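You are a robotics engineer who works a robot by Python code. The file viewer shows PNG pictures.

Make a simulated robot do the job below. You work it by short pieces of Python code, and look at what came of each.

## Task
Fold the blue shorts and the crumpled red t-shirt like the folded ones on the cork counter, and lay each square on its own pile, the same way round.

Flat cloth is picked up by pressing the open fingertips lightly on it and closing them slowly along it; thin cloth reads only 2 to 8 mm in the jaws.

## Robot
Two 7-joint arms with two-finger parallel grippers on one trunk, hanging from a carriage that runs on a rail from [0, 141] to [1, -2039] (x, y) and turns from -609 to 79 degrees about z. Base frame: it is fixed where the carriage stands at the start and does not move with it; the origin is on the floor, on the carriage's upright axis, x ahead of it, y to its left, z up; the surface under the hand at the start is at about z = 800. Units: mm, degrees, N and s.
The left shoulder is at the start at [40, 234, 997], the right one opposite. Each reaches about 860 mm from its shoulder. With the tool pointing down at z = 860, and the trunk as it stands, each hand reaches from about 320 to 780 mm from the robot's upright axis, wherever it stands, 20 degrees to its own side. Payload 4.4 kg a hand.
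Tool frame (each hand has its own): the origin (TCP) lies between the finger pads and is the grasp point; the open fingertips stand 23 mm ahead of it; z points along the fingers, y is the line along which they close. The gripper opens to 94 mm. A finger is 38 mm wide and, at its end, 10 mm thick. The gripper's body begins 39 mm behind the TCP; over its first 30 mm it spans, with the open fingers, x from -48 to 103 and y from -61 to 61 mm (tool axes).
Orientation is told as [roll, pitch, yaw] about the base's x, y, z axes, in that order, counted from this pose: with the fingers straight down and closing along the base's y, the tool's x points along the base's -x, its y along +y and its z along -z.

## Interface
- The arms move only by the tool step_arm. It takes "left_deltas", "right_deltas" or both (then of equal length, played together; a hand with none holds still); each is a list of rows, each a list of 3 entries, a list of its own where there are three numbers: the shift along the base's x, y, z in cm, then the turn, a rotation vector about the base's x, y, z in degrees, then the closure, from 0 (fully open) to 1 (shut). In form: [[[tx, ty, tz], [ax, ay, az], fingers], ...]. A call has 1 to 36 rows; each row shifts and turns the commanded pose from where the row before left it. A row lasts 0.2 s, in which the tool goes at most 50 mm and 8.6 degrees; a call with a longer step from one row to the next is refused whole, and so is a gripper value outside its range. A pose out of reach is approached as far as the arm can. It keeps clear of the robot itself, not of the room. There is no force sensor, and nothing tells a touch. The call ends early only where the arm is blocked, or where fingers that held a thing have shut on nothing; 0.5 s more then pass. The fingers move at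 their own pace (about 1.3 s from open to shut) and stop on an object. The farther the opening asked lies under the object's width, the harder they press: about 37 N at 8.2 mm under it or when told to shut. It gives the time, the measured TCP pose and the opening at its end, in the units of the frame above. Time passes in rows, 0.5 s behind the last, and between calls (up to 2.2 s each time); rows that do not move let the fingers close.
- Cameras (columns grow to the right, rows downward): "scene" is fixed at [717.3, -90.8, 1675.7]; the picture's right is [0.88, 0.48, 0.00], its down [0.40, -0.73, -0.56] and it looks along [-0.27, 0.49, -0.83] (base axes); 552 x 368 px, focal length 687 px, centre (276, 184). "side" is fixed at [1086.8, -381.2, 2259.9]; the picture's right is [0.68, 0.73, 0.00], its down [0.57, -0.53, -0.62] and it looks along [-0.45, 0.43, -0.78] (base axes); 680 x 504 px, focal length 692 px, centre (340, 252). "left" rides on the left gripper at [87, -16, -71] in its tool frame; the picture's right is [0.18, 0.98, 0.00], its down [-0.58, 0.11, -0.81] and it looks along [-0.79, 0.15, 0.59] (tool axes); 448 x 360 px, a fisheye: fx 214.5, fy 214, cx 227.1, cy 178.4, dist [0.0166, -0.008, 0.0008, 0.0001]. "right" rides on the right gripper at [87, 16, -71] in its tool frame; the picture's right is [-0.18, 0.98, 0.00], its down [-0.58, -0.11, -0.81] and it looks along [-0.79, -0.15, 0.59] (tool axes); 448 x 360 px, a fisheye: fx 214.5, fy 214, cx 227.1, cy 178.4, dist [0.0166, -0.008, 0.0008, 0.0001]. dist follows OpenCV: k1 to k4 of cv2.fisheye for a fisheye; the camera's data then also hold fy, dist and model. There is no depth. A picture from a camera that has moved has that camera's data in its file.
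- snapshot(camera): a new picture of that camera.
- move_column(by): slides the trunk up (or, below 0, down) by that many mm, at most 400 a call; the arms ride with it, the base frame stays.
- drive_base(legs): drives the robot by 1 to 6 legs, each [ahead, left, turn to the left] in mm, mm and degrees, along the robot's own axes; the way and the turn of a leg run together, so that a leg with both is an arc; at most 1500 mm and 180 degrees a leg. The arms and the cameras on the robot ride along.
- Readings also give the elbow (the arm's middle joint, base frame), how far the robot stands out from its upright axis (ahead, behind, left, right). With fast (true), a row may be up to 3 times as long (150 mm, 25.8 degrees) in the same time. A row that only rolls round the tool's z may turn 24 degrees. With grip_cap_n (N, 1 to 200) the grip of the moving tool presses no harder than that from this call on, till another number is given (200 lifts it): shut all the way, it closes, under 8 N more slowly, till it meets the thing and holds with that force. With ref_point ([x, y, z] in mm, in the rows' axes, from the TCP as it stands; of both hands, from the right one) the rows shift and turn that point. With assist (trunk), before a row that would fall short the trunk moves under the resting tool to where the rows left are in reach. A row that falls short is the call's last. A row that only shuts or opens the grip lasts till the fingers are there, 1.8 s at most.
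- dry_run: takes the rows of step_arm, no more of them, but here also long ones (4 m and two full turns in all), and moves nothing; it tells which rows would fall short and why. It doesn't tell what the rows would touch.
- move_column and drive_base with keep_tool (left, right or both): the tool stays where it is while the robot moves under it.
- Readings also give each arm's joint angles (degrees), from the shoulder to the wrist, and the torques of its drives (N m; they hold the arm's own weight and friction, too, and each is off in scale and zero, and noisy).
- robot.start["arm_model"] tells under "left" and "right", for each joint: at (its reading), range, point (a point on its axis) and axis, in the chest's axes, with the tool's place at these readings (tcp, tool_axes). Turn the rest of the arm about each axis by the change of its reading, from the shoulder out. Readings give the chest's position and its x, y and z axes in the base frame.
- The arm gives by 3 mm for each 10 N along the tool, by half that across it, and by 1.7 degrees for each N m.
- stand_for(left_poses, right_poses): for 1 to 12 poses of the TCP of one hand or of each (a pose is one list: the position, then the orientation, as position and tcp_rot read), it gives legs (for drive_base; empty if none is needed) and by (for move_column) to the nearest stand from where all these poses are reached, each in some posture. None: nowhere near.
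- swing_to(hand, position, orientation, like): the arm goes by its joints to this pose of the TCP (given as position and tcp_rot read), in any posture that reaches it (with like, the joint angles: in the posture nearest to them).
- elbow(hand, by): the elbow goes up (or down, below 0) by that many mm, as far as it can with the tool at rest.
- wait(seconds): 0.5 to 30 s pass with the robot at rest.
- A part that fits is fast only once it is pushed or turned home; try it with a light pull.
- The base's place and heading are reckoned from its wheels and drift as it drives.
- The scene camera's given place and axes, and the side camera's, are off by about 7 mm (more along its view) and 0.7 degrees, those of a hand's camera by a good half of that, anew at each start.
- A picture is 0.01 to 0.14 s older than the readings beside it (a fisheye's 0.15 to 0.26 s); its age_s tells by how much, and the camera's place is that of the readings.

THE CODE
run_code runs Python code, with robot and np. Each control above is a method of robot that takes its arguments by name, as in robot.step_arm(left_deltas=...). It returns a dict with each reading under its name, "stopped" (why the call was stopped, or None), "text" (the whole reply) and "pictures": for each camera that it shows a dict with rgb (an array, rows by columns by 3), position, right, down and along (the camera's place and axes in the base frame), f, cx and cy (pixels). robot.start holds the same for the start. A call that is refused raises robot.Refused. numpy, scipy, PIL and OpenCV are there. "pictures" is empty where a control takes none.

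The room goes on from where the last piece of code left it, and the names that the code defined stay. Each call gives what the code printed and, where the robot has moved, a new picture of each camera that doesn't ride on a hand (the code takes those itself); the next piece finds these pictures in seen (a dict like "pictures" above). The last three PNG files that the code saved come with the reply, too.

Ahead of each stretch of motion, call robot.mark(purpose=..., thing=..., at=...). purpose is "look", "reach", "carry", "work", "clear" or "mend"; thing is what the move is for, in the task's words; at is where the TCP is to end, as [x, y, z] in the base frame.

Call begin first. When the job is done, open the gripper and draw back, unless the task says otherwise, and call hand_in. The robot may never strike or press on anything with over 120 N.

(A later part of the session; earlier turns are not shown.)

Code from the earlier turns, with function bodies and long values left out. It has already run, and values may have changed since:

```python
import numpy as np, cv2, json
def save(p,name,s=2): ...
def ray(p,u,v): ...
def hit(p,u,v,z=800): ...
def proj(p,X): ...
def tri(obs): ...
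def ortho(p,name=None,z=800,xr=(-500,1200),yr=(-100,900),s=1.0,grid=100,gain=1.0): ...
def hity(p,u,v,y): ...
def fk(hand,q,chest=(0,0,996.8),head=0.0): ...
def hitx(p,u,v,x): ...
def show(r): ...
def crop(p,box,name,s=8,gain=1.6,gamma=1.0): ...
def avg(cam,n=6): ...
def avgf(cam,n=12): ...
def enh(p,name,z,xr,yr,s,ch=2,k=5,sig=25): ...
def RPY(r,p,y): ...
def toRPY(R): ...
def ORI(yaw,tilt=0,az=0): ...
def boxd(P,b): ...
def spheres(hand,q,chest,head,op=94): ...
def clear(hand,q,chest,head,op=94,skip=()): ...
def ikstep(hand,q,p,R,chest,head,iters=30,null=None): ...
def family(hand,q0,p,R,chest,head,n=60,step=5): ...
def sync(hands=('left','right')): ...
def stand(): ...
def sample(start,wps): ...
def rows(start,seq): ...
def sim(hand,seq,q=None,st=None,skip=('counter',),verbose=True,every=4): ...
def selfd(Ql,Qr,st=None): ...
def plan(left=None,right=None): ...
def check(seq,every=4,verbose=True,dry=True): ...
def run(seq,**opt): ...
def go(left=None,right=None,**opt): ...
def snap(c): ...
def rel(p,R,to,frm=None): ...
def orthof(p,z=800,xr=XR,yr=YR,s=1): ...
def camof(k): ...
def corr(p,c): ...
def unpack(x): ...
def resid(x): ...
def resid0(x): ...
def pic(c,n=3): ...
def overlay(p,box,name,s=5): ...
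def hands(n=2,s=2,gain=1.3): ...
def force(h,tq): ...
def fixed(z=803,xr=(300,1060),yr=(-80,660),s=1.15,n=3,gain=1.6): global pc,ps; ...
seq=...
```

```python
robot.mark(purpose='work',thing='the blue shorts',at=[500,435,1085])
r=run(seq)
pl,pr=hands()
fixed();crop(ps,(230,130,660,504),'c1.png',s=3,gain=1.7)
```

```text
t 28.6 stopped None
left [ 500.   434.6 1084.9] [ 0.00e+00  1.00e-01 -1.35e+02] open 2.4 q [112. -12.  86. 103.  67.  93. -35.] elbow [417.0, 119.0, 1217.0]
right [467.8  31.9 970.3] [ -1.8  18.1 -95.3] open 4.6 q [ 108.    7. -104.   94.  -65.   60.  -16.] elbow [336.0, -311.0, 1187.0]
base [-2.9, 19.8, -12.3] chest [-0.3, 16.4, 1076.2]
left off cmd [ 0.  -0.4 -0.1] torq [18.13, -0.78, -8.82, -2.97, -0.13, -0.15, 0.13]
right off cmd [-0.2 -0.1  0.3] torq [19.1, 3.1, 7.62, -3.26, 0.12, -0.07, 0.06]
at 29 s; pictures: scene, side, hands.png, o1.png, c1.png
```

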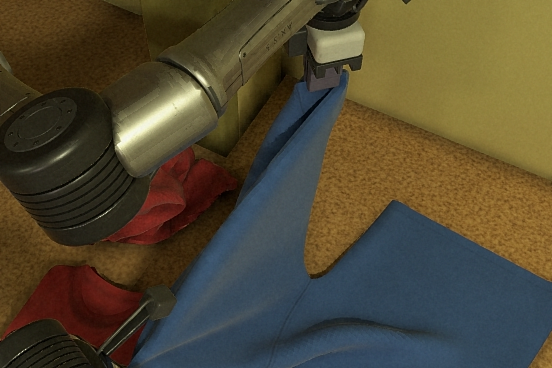

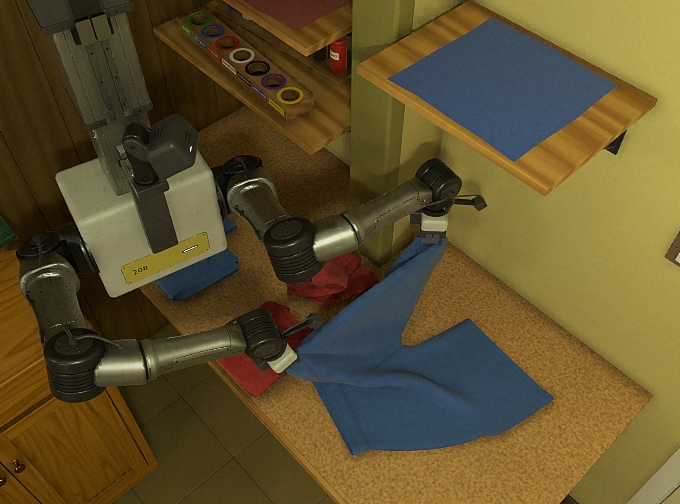

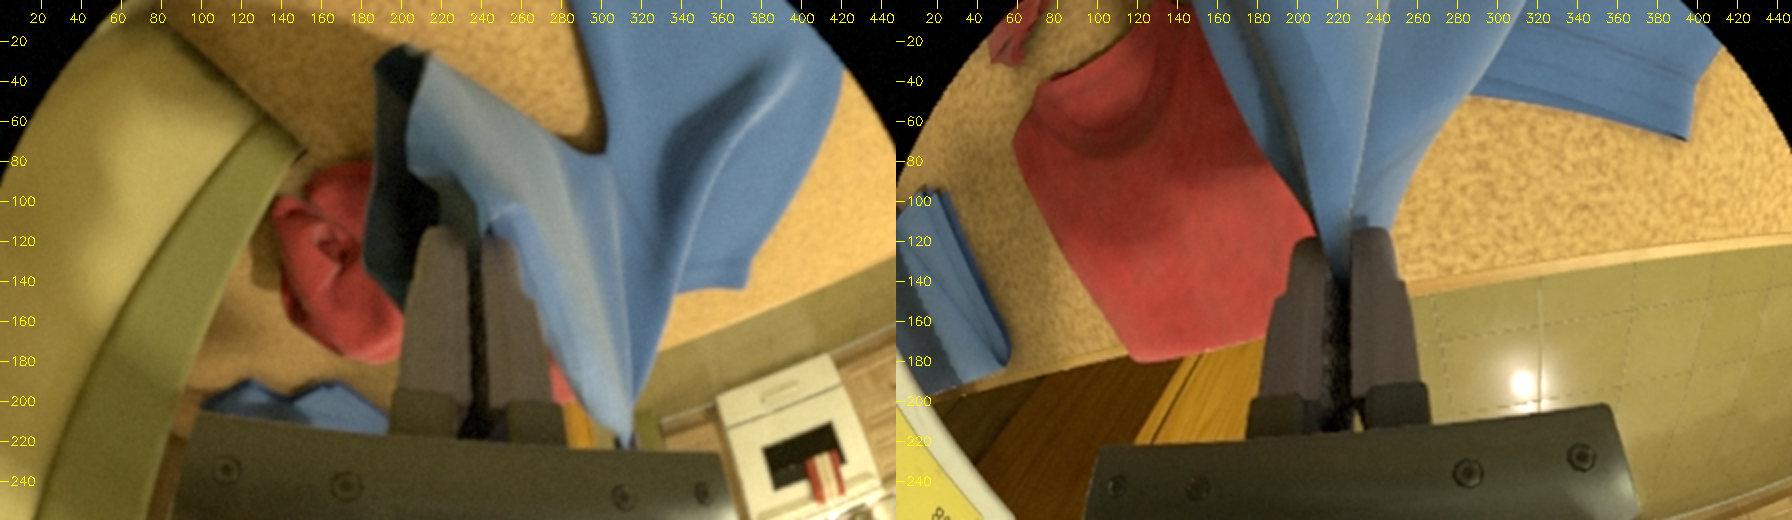

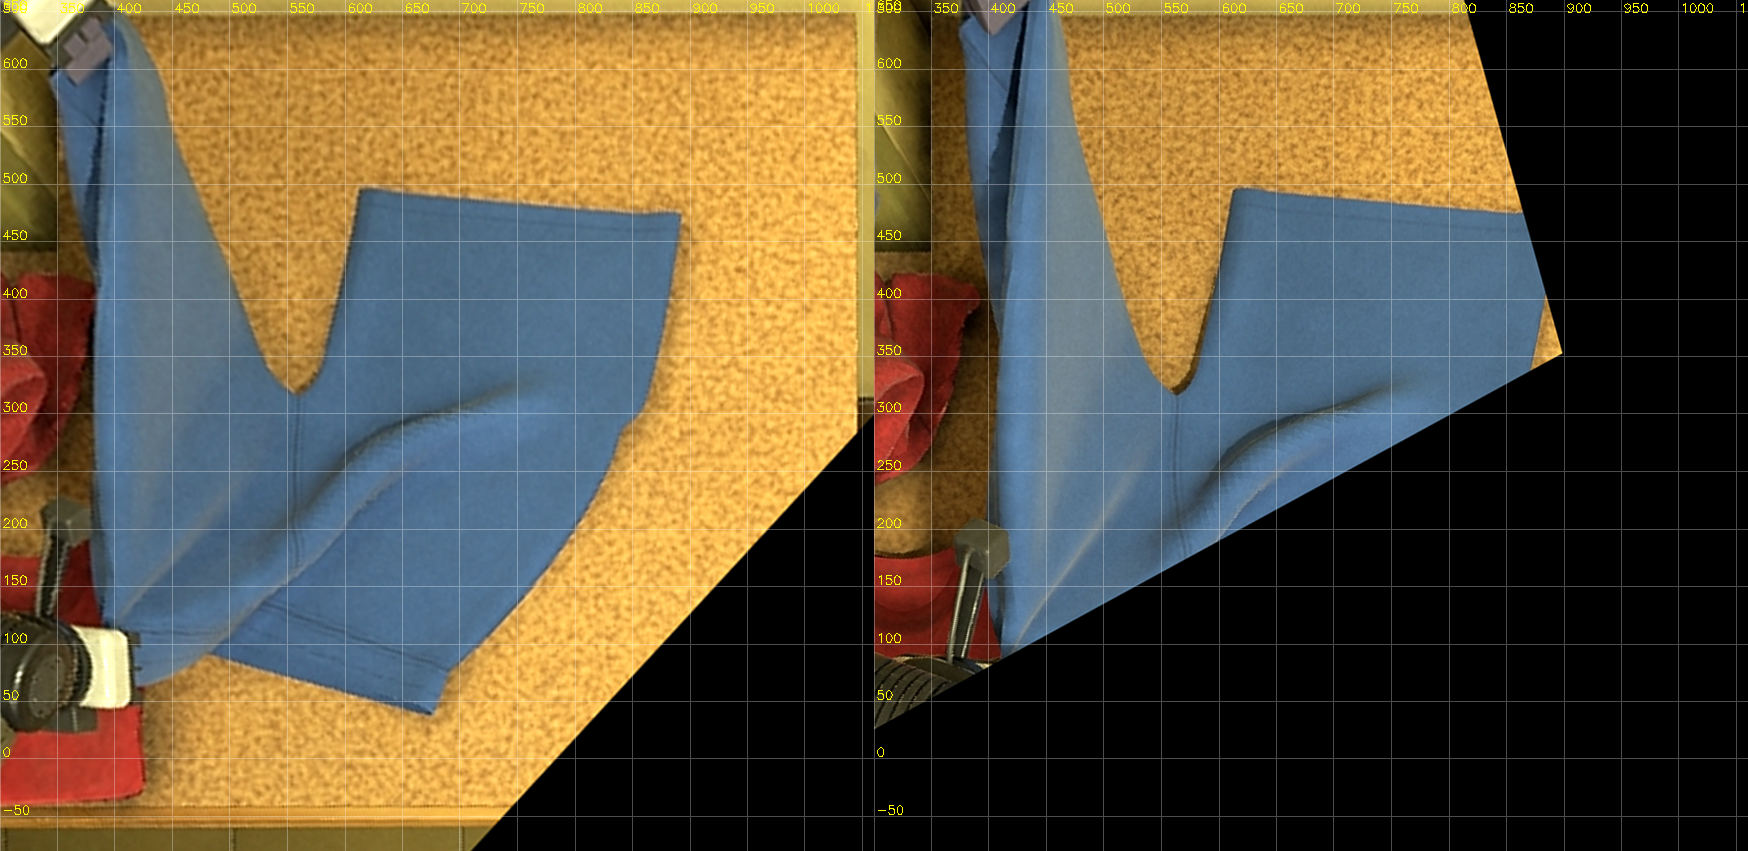

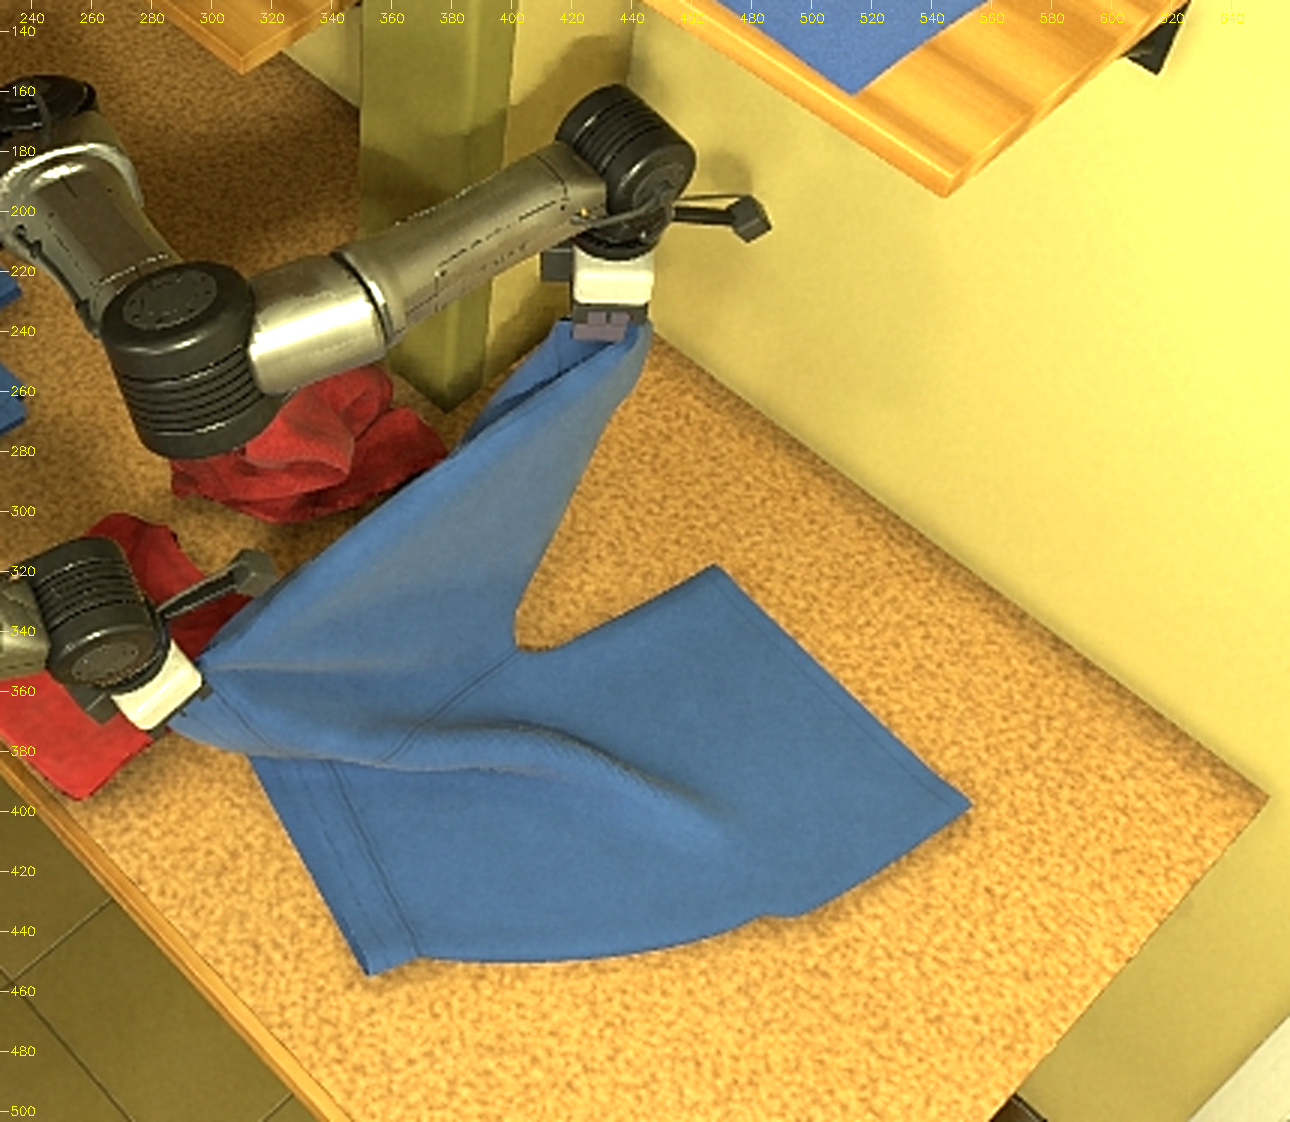

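```python
seqA=plan(left=[(6,[590,440,1090],ORI(-100,5,180),0),(6,[710,436,1045],ORI(-65,15,180),0)],right=[(6,[500,75,965],ORI(-102,10,-90),0),(6,[552,90,940],ORI(-106,0),0)])
print([round(np.linalg.norm(a[0]-b[0])) for a,b in zip(seqA['left'],seqA['right'])])
Q=check(seqA,every=4)
T2=(np.array([0,138,1076.]),-16)
def simdrive(Q,poses,T,n=6,keep=True):
    c0,h0=stand();q={h:Q[h][-1] for h in Q}
    for t in np.linspace(0,1,n+1)[1:]:
        st=(c0+(T[0]-c0)*t,h0+(T[1]-h0)*t)
        for h in q:
            if keep: q[h],e,er=ikstep(h,q[h],poses[h][0],poses[h][1],*st)
            else: e=0
            print(' ',h,q[h].round(),fk(h,q[h],*st)[0][3].round(),round(e),clear(h,q[h],*st,10,('counter',))[:2])
        selfd([q['left']],[q['right']],st)
    return q
q2=simdrive(Q,{h:seqA[h][-1] for h in seqA},T2,3)
endL=sample(seqA['left'][-1],[(6,[800,428,940],ORI(-45,20,185),0),(6,[837,425,845],ORI(-35,23,185),0)])
endR=sample(seqA['right'][-1],[(6,[600,82,890],None,0),(6,[621,76,840],ORI(-106,4,-16),0)])
a=sim('left',endL,q2['left'],T2);b=sim('right',endR,q2['right'],T2);selfd(a,b,T2)
```

```text
[417, 412, 407, 402, 398, 396, 395, 395, 394, 394, 394, 395]
  left 3 [ 555.  439. 1089.] [109.  -8.  85.  93.  74.  96.  -5.] el [ 429.  138. 1203.] err 0 0 [(72, 'shelfL', 'sh'), (97, 'wall', 'cam')]
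  left 7 [ 634.  439. 1079.] [107.  -4.  86.  78.  82.  95.  29.] el [ 441.  166. 1186.] err 0 0 [(72, 'shelfL', 'sh'), (97, 'wall', 'cam')]
  left 11 [ 710.  436. 1045.] [103.   1.  89.  65.  91.  87.  62.] el [ 453.  193. 1160.] err 0 0 [(72, 'shelfL', 'sh'), (115, 'wall', 'cam')]
left worst ((72, 'shelfL', 'sh'), 0)
  right 3 [487.  62. 967.] [ 109.   -1. -106.   85.  -64.   65.  -13.] el [ 344. -260. 1191.] err 0 0 [(142, 'cab', 'sh'), (172, 'redpile', 'body')]
  right 7 [518.  82. 958.] [ 108.   -9. -108.   72.  -63.   71.  -14.] el [ 349. -210. 1181.] err 0 0 [(142, 'cab', 'sh'), (167, 'redpile', 'body')]
  right 11 [552.  90. 940.] [ 106.  -17. -111.   58.  -63.   77.  -18.] el [ 350. -161. 1159.] err 0 0 [(142, 'cab', 'sh'), (161, 'redpile', 'body')]
right worst ((142, 'cab', 'sh'), 0)
arm-arm (9, 5, 'elbow', 'wrist')
left_deltas 12 max step 27.0 6.1
right_deltas 12 max step 12.6 1.8
every row is in reach
  left [103.  -4.  89.  70.  91.  87.  62.] [ 451.  195. 1160.] 0 [(48, 'shelfL', 'sh'), (115, 'wall', 'cam')]
  right [ 106.  -12. -112.   63.  -64.   76.  -19.] [ 348. -157. 1167.] 0 [(143, 'cab', 'sh'), (161, 'redpile', 'body')]
arm-arm (22, 0, 'elbow', 'wrist')
  left [103.  -8.  89.  74.  90.  87.  63.] [ 446.  199. 1160.] 0 [(33, 'shelfL', 'sh'), (107, 'pillar', 'sh')]
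  right [ 107.   -8. -112.   67.  -64.   75.  -20.] [ 342. -151. 1172.] 0 [(150, 'cab', 'sh'), (161, 'redpile', 'body')]
arm-arm (28, 0, 'elbow', 'wrist')
  left [103. -12.  89.  78.  90.  87.  65.] [ 439.  206. 1158.] 0 [(30, 'shelfL', 'sh'), (77, 'pillar', 'sh')]
  right [ 107.   -4. -112.   70.  -65.   75.  -22.] [ 334. -142. 1175.] 0 [(161, 'redpile', 'body'), (164, 'cab', 'sh')]
arm-arm (37, 0, 'elbow', 'wrist')
  left 3 [772. 430. 978.] [96. -7. 91. 65. 96. 78. 86.] el [ 458.  235. 1116.] err 0 0 [(30, 'shelfL', 'sh'), (77, 'pillar', 'sh')]
  left 7 [817. 427. 902.] [ 89.  -1.  93.  51.  99.  69. 103.] el [ 470.  270. 1070.] err 0 0 [(30, 'shelfL', 'sh'), (77, 'pillar', 'sh')]
  left 11 [837. 425. 845.] [ 84.   3.  95.  40. 100.  62. 115.] el [ 473.  299. 1035.] err 0 0 [(30, 'shelfL', 'sh'), (71, 'pillar', 'upper')]
left worst ((30, 'shelfL', 'sh'), 0)
  right 3 [585.  85. 909.] [ 102.   -8. -114.   60.  -66.   75.  -28.] el [ 343. -123. 1142.] err 0 0 [(150, 'redpile', 'body'), (164, 'cab', 'sh')]
  right 7 [609.  80. 871.] [  96.  -11. -115.   48.  -66.   76.  -35.] el [ 349. -100. 1104.] err 0 0 [(142, 'redpile', 'body'), (164, 'cab', 'sh')]
  right 11 [621.  76. 840.] [  91.  -15. -115.   37.  -65.   79.  -42.] el [ 349.  -76. 1070.] err 0 0 [(139, 'redpile', 'body'), (164, 'cab', 'sh')]
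right worst ((139, 'redpile', 'body'), 9)
arm-arm (42, 0, 'elbow', 'wrist')
at 29 s; pictures: scene, side
```

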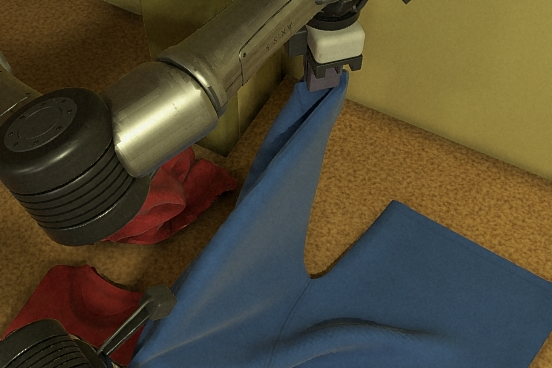

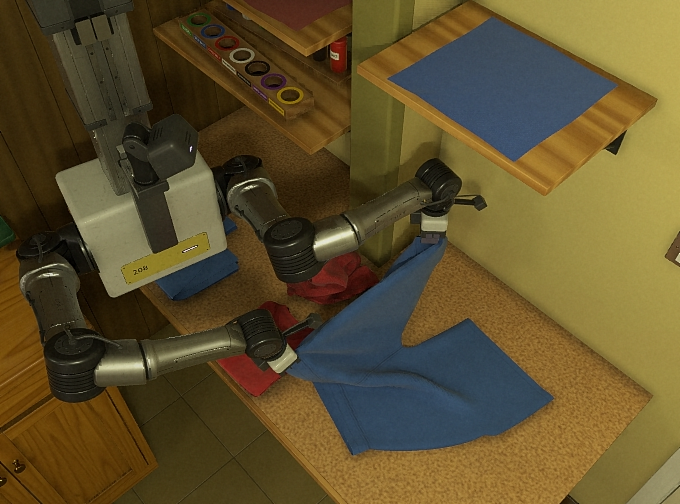

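```python
seqA=plan(left=[(6,[590,440,1090],ORI(-100,5,180),0),(6,[710,436,1045],ORI(-65,15,180),0)],right=[(6,[500,66,965],ORI(-102,24,-95),0),(6,[552,84,940],ORI(-106,20,-95),0)])
Q=check(seqA,verbose=False,dry=False)
robot.mark(purpose='work',thing='the blue shorts',at=[837,425,845])
r=run(seqA)
pl,pr=hands()
fixed();crop(ps,(230,130,660,504),'c1.png',s=3,gain=1.7)
```

```text
left worst ((72, 'shelfL', 'sh'), 0)
right worst ((142, 'cab', 'sh'), 0)
arm-arm (46, 1, 'elbow', 'wrist')
left_deltas 12 max step 27.0 6.1
right_deltas 12 max step 12.8 1.5
t 32.1 stopped None
left [ 710.2  436.2 1044. ] [ 13.4  -6.2 -65.9] open 2.4 q [103.   1.  89.  64.  91.  88.  62.] elbow [453.0, 194.0, 1159.0]
right [551.5  84.  940.4] [  -4.1   19.8 -107. ] open 4.6 q [ 102.   -6. -105.   70.  -63.   61.  -18.] elbow [358.0, -234.0, 1145.0]
base [-2.9, 19.8, -12.3] chest [-0.2, 16.6, 1076.1]
left off cmd [ 0.2  0.2 -1. ] torq [23.01, -1.34, -7.67, -1.04, 0.14, -0.3, 0.04]
right off cmd [-0.5  0.   0.4] torq [20.13, 1.84, 7.37, -3.65, 0.29, -0.12, 0.06]
at 33 s; pictures: scene, side, hands.png, o1.png, c1.png
```

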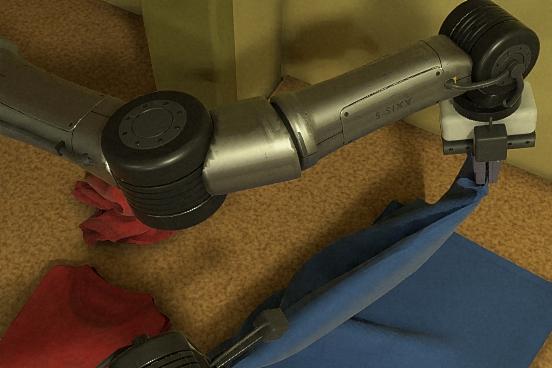

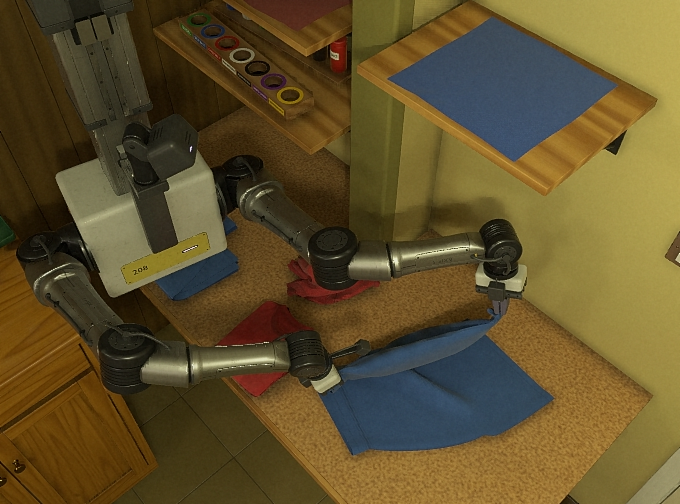

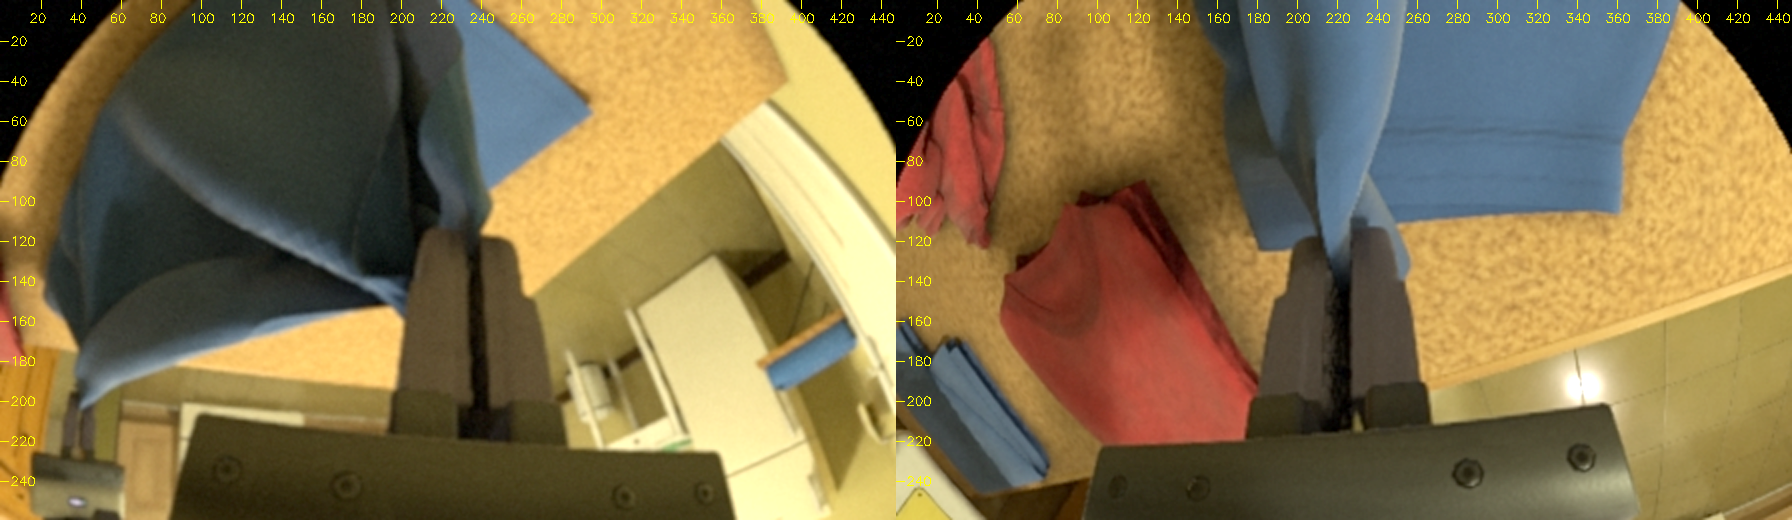

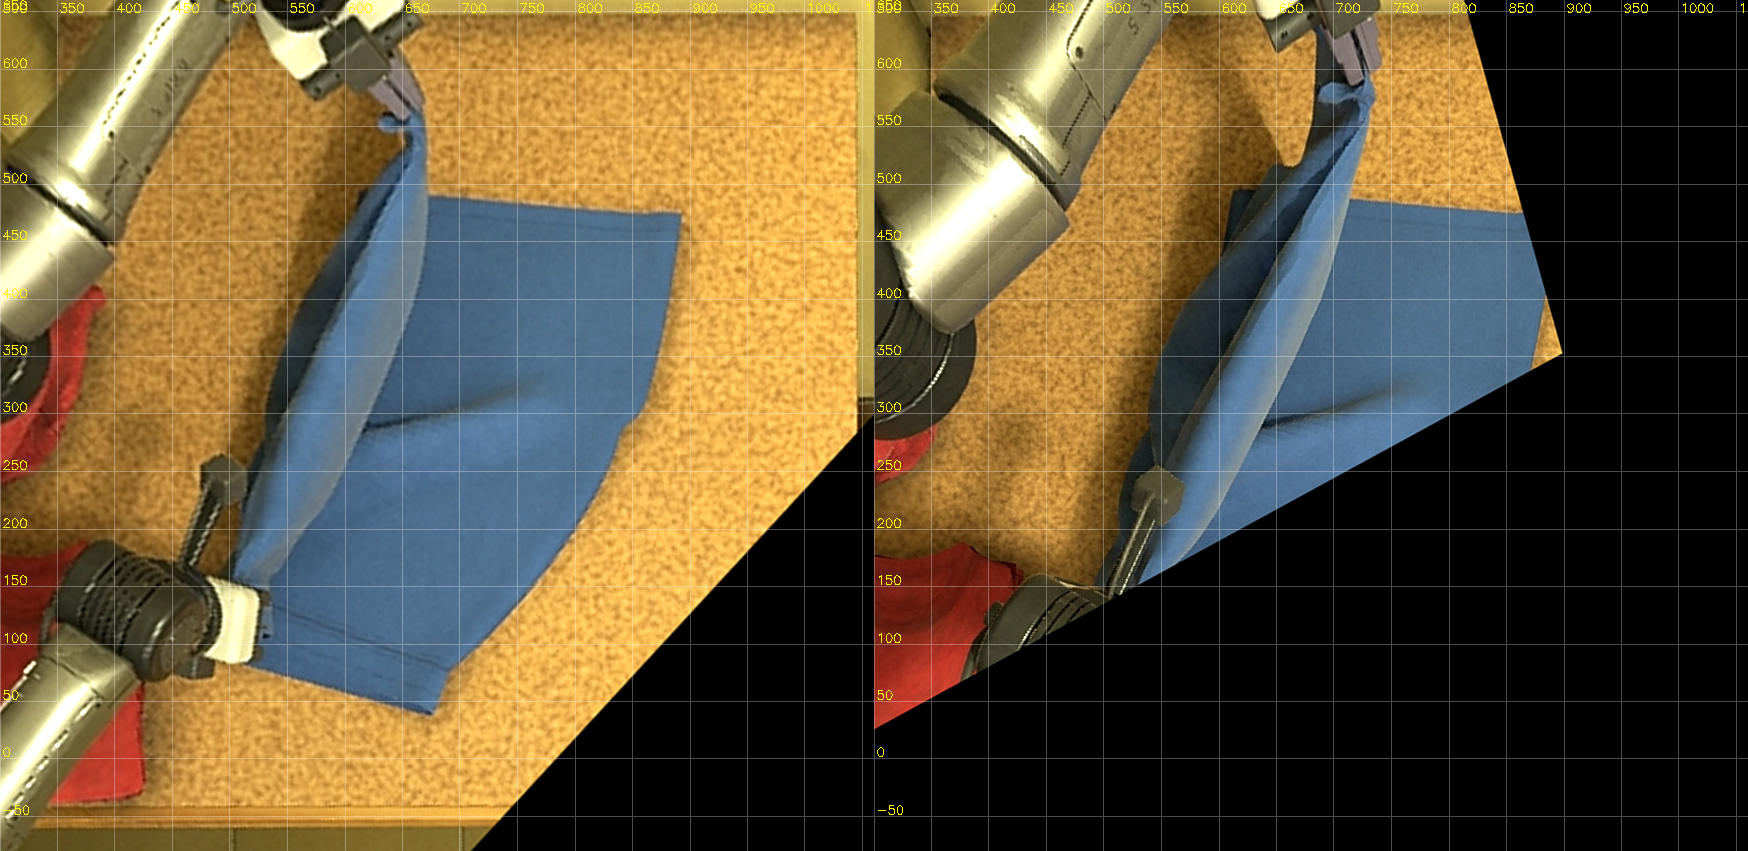

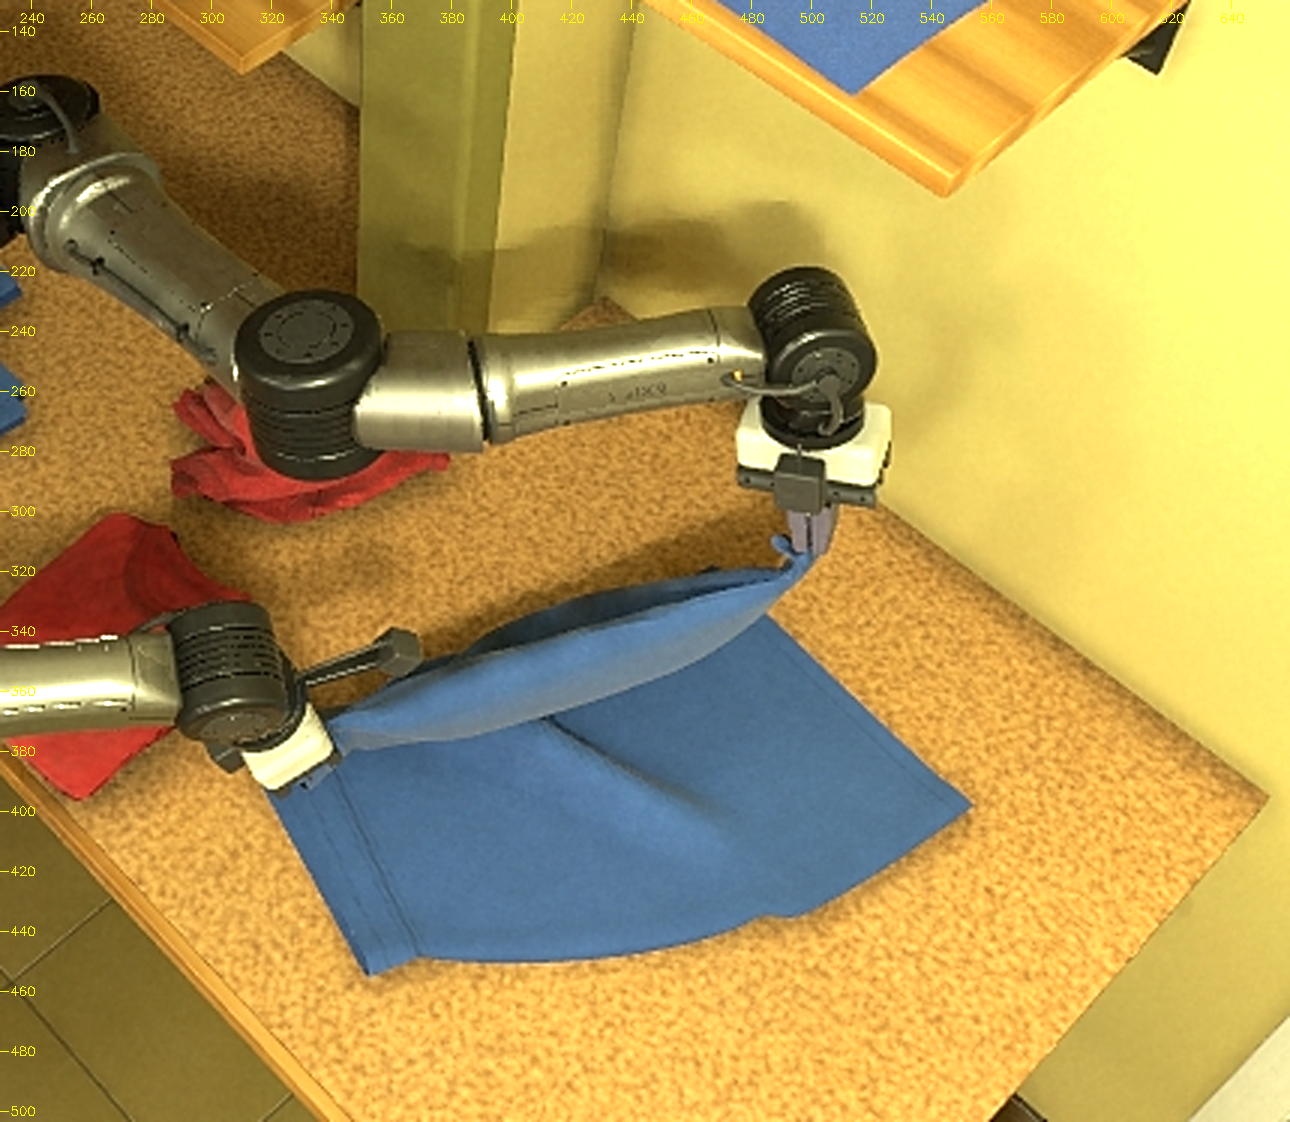

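```python
def railleg(dy,dh):
    h=np.radians(stand()[1]+dh/2*0);return [float(dy*np.sin(h)),float(dy*np.cos(h)),float(dh)]
r=show(robot.drive_base(legs=[railleg(120,-3.7)],keep_tool='both'))
if r['stopped']: print(r['text'])
sync()
seq=plan(left=[(6,[795,430,955],ORI(-48,20,185),0),(5,[832,428,875],ORI(-38,22,185),0)],right=[(6,[595,80,900],ORI(-106,8,-95),0),(5,[615,77,862],ORI(-106,3,-16),0)])
print([round(np.linalg.norm(a[0]-b[0])) for a,b in zip(seq['left'],seq['right'])])
Q=check(seq,every=4)
```

```text
t 36.0 stopped None
left [ 709.   436.2 1044.9] [ 13.6  -6.4 -66. ] open 2.4 q [102. -12.  88.  78.  90.  87.  64.] elbow [440.0, 206.0, 1158.0]
right [551.6  84.6 939.9] [  -4.1   19.7 -106.7] open 4.6 q [ 101.    6. -105.   77.  -64.   63.  -25.] elbow [327.0, -208.0, 1143.0]
base [-1.7, 134.7, -16.1] chest [-0.3, 136.1, 1076.2]
[400, 401, 402, 404, 405, 407, 408, 409, 411, 412, 413]
  left 3 [767. 432. 989.] [97. -7. 91. 66. 96. 79. 83.] el [ 456.  232. 1122.] err 0 0 [(30, 'shelfL', 'sh'), (78, 'pillar', 'sh')]
  left 7 [814. 429. 918.] [ 91.  -1.  93.  51.  98.  70. 100.] el [ 469.  268. 1078.] err 0 0 [(30, 'shelfL', 'sh'), (78, 'pillar', 'sh')]
  left 10 [832. 428. 875.] [ 87.   2.  94.  43.  99.  65. 110.] el [ 473.  292. 1052.] err 0 0 [(30, 'shelfL', 'sh'), (74, 'pillar', 'upper')]
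left worst ((30, 'shelfL', 'sh'), 0)
  right 3 [581.  82. 915.] [ 100.   -1. -108.   66.  -65.   69.  -29.] el [ 339. -167. 1133.] err 0 0 [(153, 'redpile', 'body'), (163, 'cab', 'sh')]
  right 7 [605.  79. 882.] [  97.   -8. -111.   53.  -66.   74.  -34.] el [ 347. -123. 1108.] err 0 0 [(147, 'redpile', 'body'), (163, 'cab', 'sh')]
  right 10 [615.  77. 862.] [  94.  -13. -114.   43.  -67.   78.  -38.] el [ 349.  -91. 1088.] err 0 0 [(144, 'redpile', 'body'), (163, 'cab', 'sh')]
right worst ((144, 'redpile', 'body'), 9)
arm-arm (83, 0, 'elbow', 'wrist')
left_deltas 11 max step 24.3 3.0
right_deltas 11 max step 11.5 2.0
every row is in reach
at 37 s; pictures: scene, side
```

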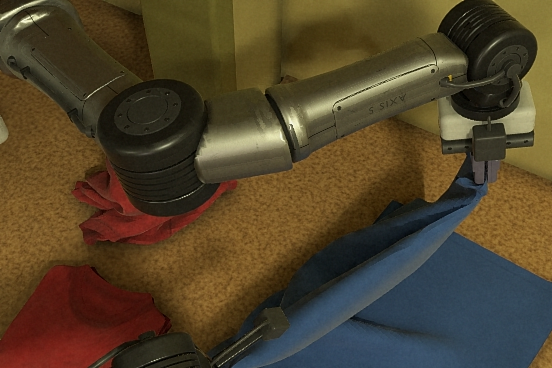

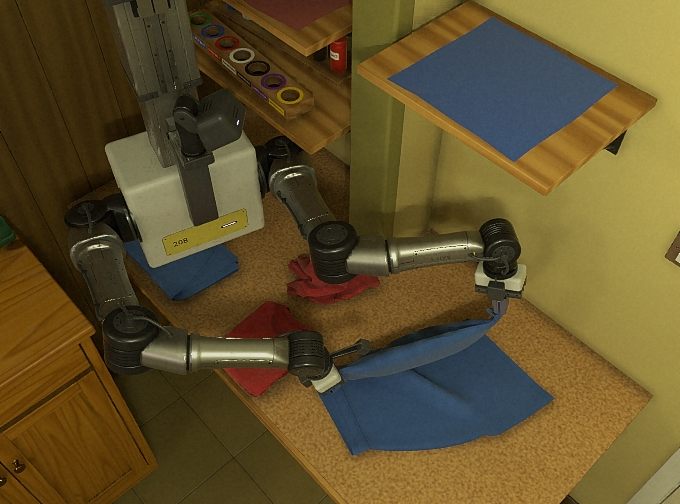

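```python
r=run(seq)
pl,pr=hands()
fixed(z=806,xr=(420,980),yr=(-40,580),s=1.5);crop(ps,(290,230,620,480),'c1.png',s=4,gain=1.7)
```

```text
t 39.6 stopped None
left [831.3 427.5 874.9] [ 15.5 -15.8 -40.2] open 2.4 q [ 87.   2.  94.  43.  99.  65. 110.] elbow [473.0, 290.0, 1052.0]
right [614.7  77.3 861.9] [  -3.     0.2 -106.1] open 4.6 q [  94.  -13. -113.   43.  -67.   78.  -38.] elbow [349.0, -92.0, 1087.0]
base [-1.7, 134.9, -16.1] chest [-0.5, 136.1, 1076.2]
left off cmd [-0.7 -0.5 -0.1] torq [25.37, 2.74, -6.23, -0.15, -0.02, -0.67, 0.01]
right off cmd [-0.3  0.3 -0.1] torq [22.4, 1.42, 3.99, -3.83, 0.05, 0.4, -0.02]
at 40 s; pictures: scene, side, hands.png, o1.png, c1.png
```

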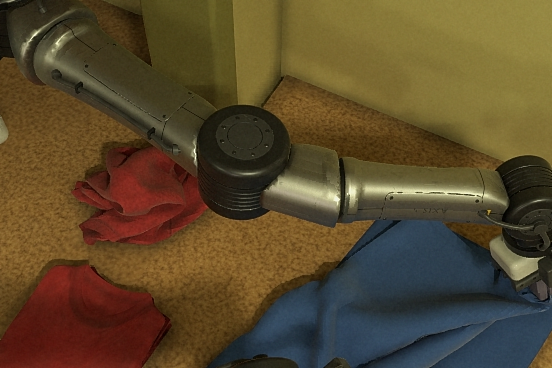

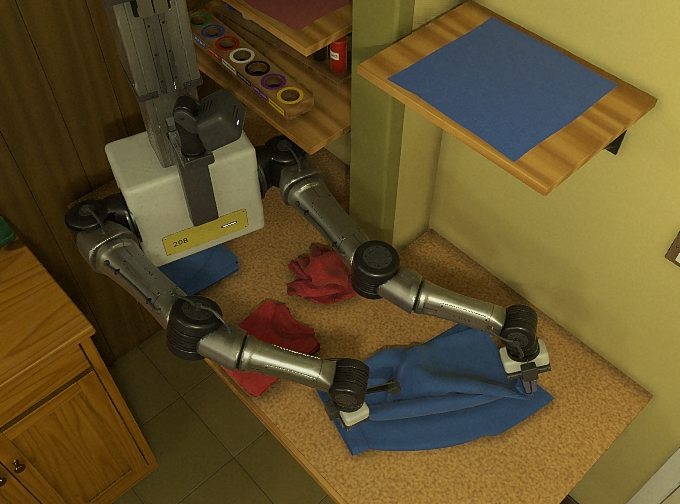

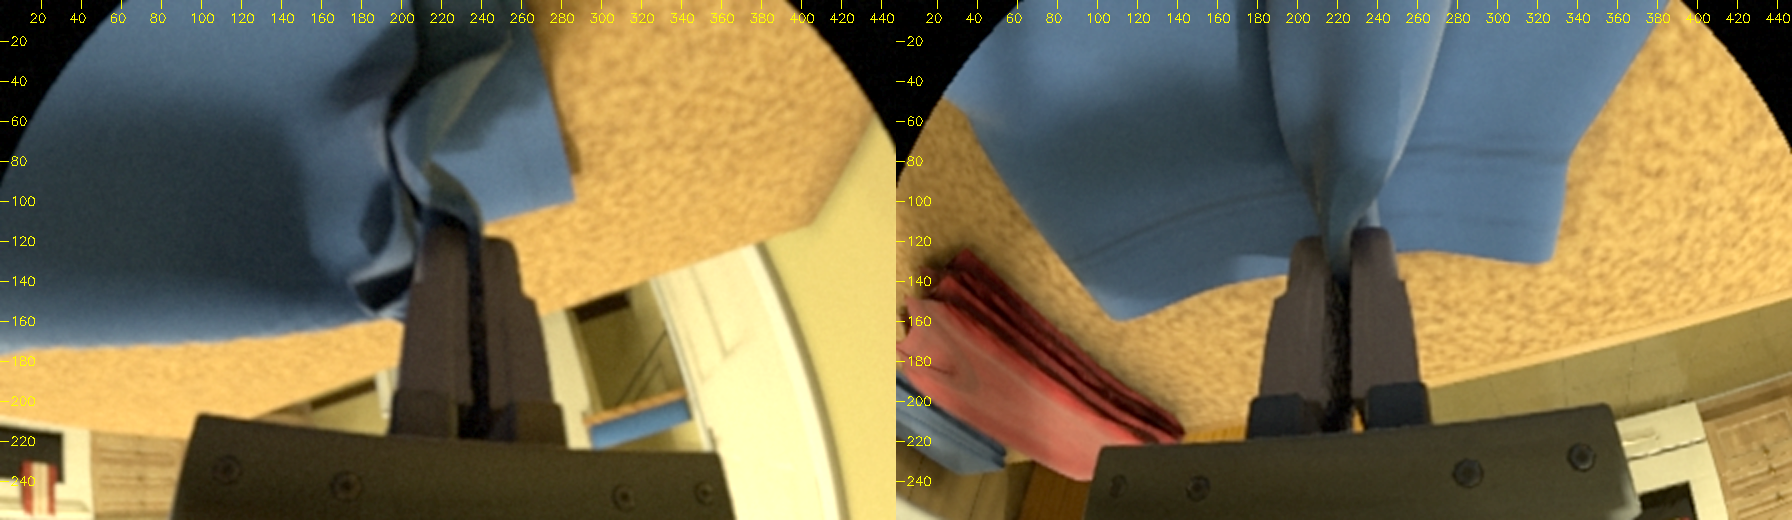

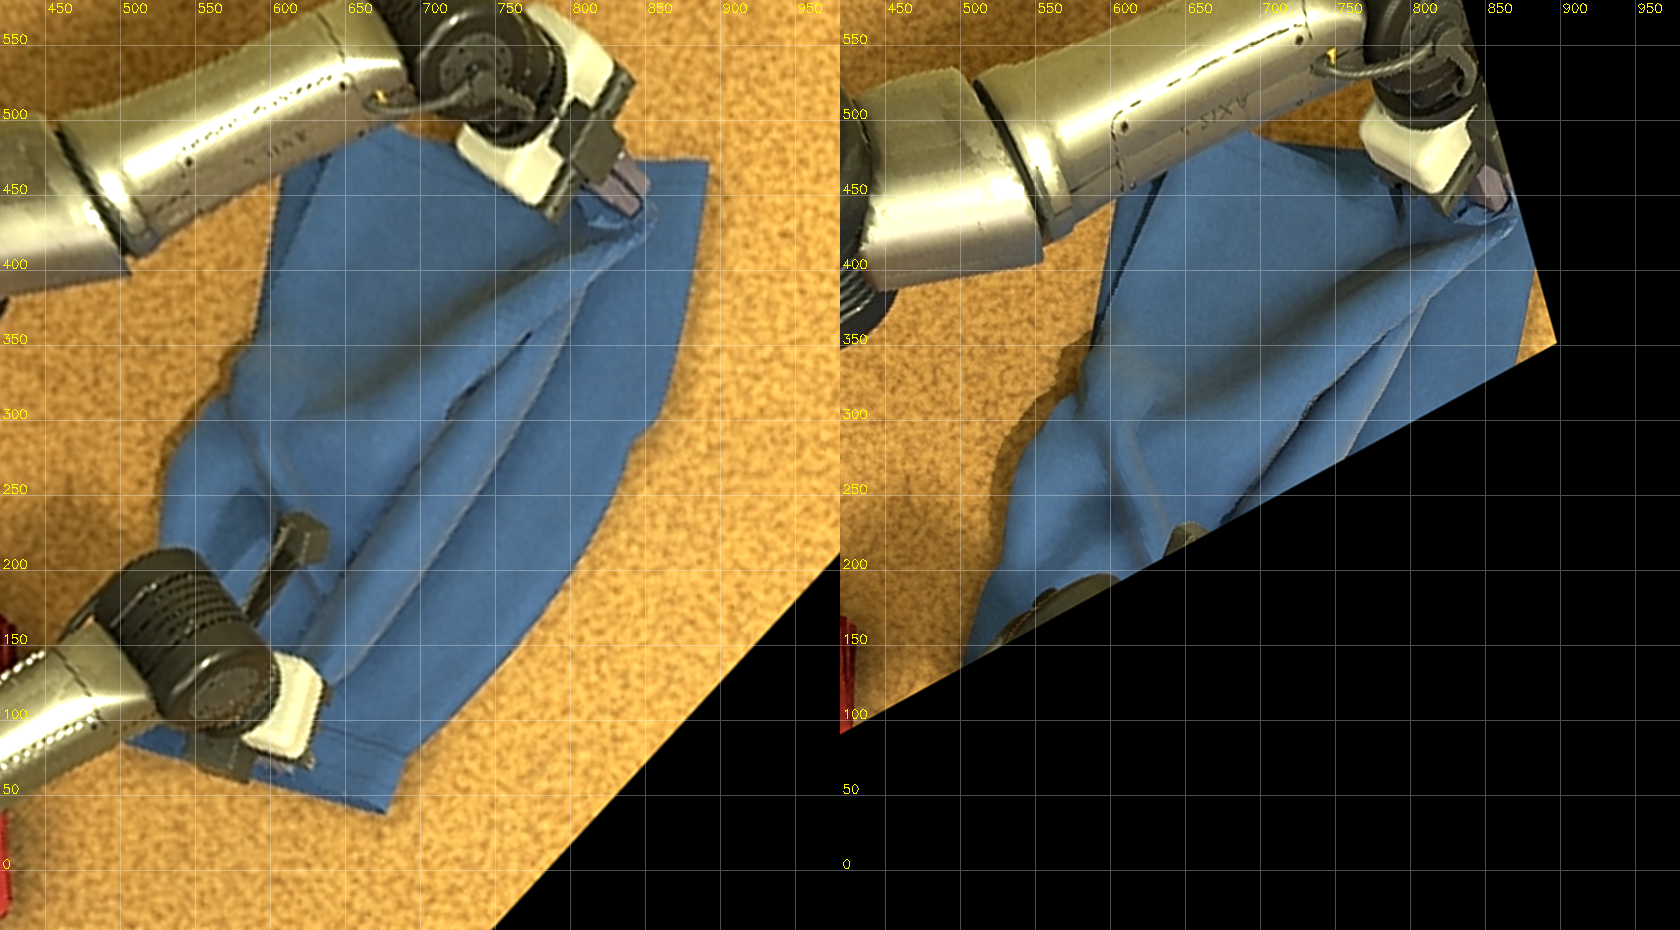

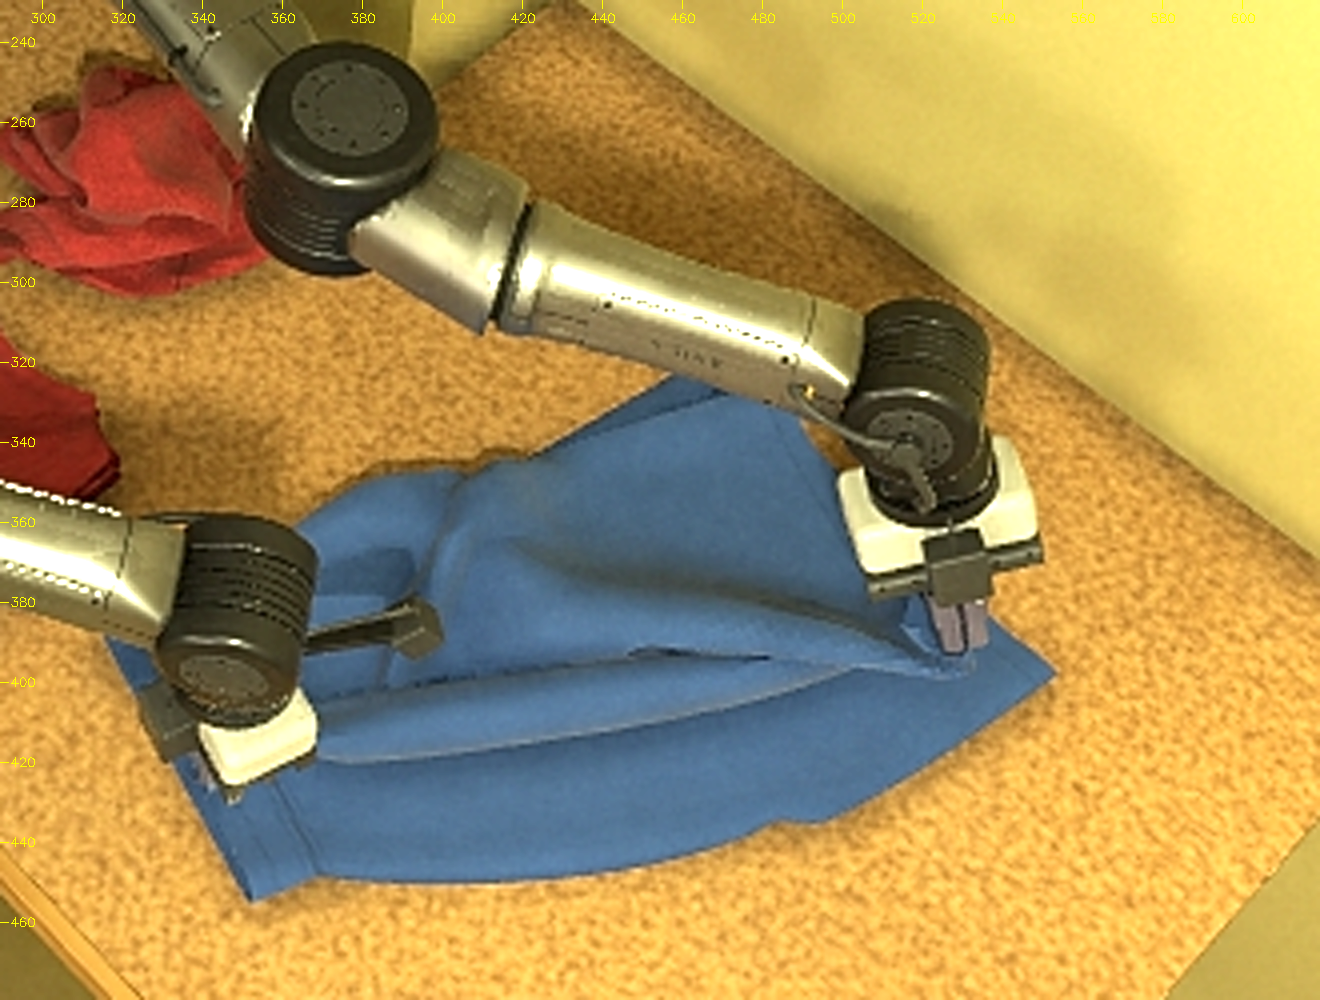

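```python
seq=plan(left=[(4,[842,432,846],ORI(-36,24,185),0),(4,[846,440,848],ORI(-36,26,185),40),(2,None,None,40)],right=[(4,[624,75,840],ORI(-106,10,-16),0),(4,[644,69,842],ORI(-106,5,-16),40),(2,None,None,40)])
Q=check(seq,every=5)
robot.mark(purpose='work',thing='the blue shorts',at=[846,440,848])
r=run(seq)
pl,pr=hands()
fixed(z=806,xr=(420,980),yr=(-40,580),s=1.5);crop(ps,(290,230,620,480),'c1.png',s=4,gain=1.7)
```

```text
left 4 [843. 434. 846.] [ 84.   5.  94.  37. 101.  60. 114.] el [ 474.  311. 1034.] err 0 0 [(30, 'shelfL', 'sh'), (69, 'pillar', 'upper')]
  left 9 [846. 440. 848.] [ 84.   5.  95.  38. 102.  59. 113.] el [ 474.  313. 1035.] err 0 0 [(30, 'shelfL', 'sh'), (68, 'pillar', 'upper')]
left worst ((30, 'shelfL', 'sh'), 0)
  right 4 [629.  74. 840.] [ 83. -22. -90.  15. -89.  91. -52.] el [ 339.  -26. 1035.] err 1 0 [(117, 'redpile', 'elbow'), (163, 'cab', 'sh')]
  right 5 [636.  72. 841.] [ 83. -22. -90.  15. -90.  90. -53.] el [ 339.  -26. 1036.] err 3 0 [(118, 'redpile', 'elbow'), (163, 'cab', 'sh')]
  right 6 [641.  70. 842.] [ 83. -22. -90.  15. -90.  89. -53.] el [ 340.  -26. 1036.] err 5 1 [(119, 'redpile', 'elbow'), (163, 'cab', 'sh')]
  right 7 [644.  69. 842.] [ 83. -22. -90.  15. -91.  88. -53.] el [ 340.  -26. 1037.] err 4 0 [(119, 'redpile', 'elbow'), (163, 'cab', 'sh')]
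  right 8 [644.  69. 842.] [ 83. -22. -90.  15. -91.  88. -53.] el [ 340.  -26. 1037.] err 4 0 [(119, 'redpile', 'elbow'), (163, 'cab', 'sh')]
  right 9 [644.  69. 842.] [ 83. -22. -90.  15. -91.  88. -53.] el [ 340.  -26. 1037.] err 4 0 [(119, 'redpile', 'elbow'), (163, 'cab', 'sh')]
right worst ((116, 'redpile', 'elbow'), 3)
arm-arm (141, 0, 'fore', 'wrist')
left_deltas 10 max step 10.2 0.7
right_deltas 10 max step 7.7 1.8
right hand would fall short: row 6 (row 6: joint 2 at its end (1 is at the shoulder); short by 6.0 mm and 1.0 degrees; the last pose is in reach with the trunk moved by -50.0 mm; with assist the robot looks for a place from which the rows are in reach)
t 42.1 stopped None
left [844.6 437.  846.6] [ 16.7 -18.7 -38.7] open 20.4 q [ 84.   6.  94.  37. 101.  60. 114.] elbow [475.0, 313.0, 1034.0]
right [629.1  73.  840.8] [  -8.5    0.  -106. ] open 19.6 q [  85.  -24. -104.   12.  -74.   90.  -54.] elbow [338.0, -18.0, 1036.0]
base [-1.7, 134.9, -16.1] chest [-0.4, 136.5, 1074.0]
time_s: 42.1
left_position: [844.6, 437.0, 846.6]
left_tcp_rot: [16.7, -18.7, -38.7]
left_opening: 20.4
left_joint angles: [84.1, 5.5, 94.5, 37.2, 101.1, 60.2, 113.7]
left_joint torques: [25.08, 0.8, -5.61, -0.17, -0.02, -0.27, 0.05]
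left_elbow: [475.0, 313.0, 1034.0]
right_position: [629.1, 73.0, 840.8]
right_tcp_rot: [-8.5, 0.0, -106.0]
right_opening: 19.6
right_joint angles: [84.8, -24.0, -104.2, 12.5, -74.2, 89.6, -53.9]
right_joint torques: [21.68, -1.64, 1.08, -2.35, 0.34, 0.23, -0.03]
right_elbow: [338.0, -18.0, 1036.0]
right hand out of reach, approached as far as the arm can: row 6 (row 6: joint 2 at its end (1 is at the shoulder); short by 6.0 mm and 1.0 degrees)
left joints allow a turn about the tool's z of: [290.0, -50.0]
right joints allow a turn about the tool's z of: [220.0, -120.0]
trunk travel left (down, up): [-373.0, 397.0]
robot x, y, heading: [-1.7, 134.9, -16.1]
stands out: [760.0, 90.0, 570.0, 310.0]
chest position: [-0.4, 136.5, 1074.0]
chest axes: [[0.9611, -0.2761, 0.0], [0.2761, 0.9611, 0.0001], [0.0, -0.0001, 1.0]]
left off cmd [-1.4 -3.  -1.4] torq [25.08, 0.8, -5.61, -0.17, -0.02, -0.27, 0.05]
right off cmd [-14.9   4.   -1.2] torq [21.68, -1.64, 1.08, -2.35, 0.34, 0.23, -0.03]
at 42 s; pictures: scene, side, hands.png, o1.png, c1.png
```

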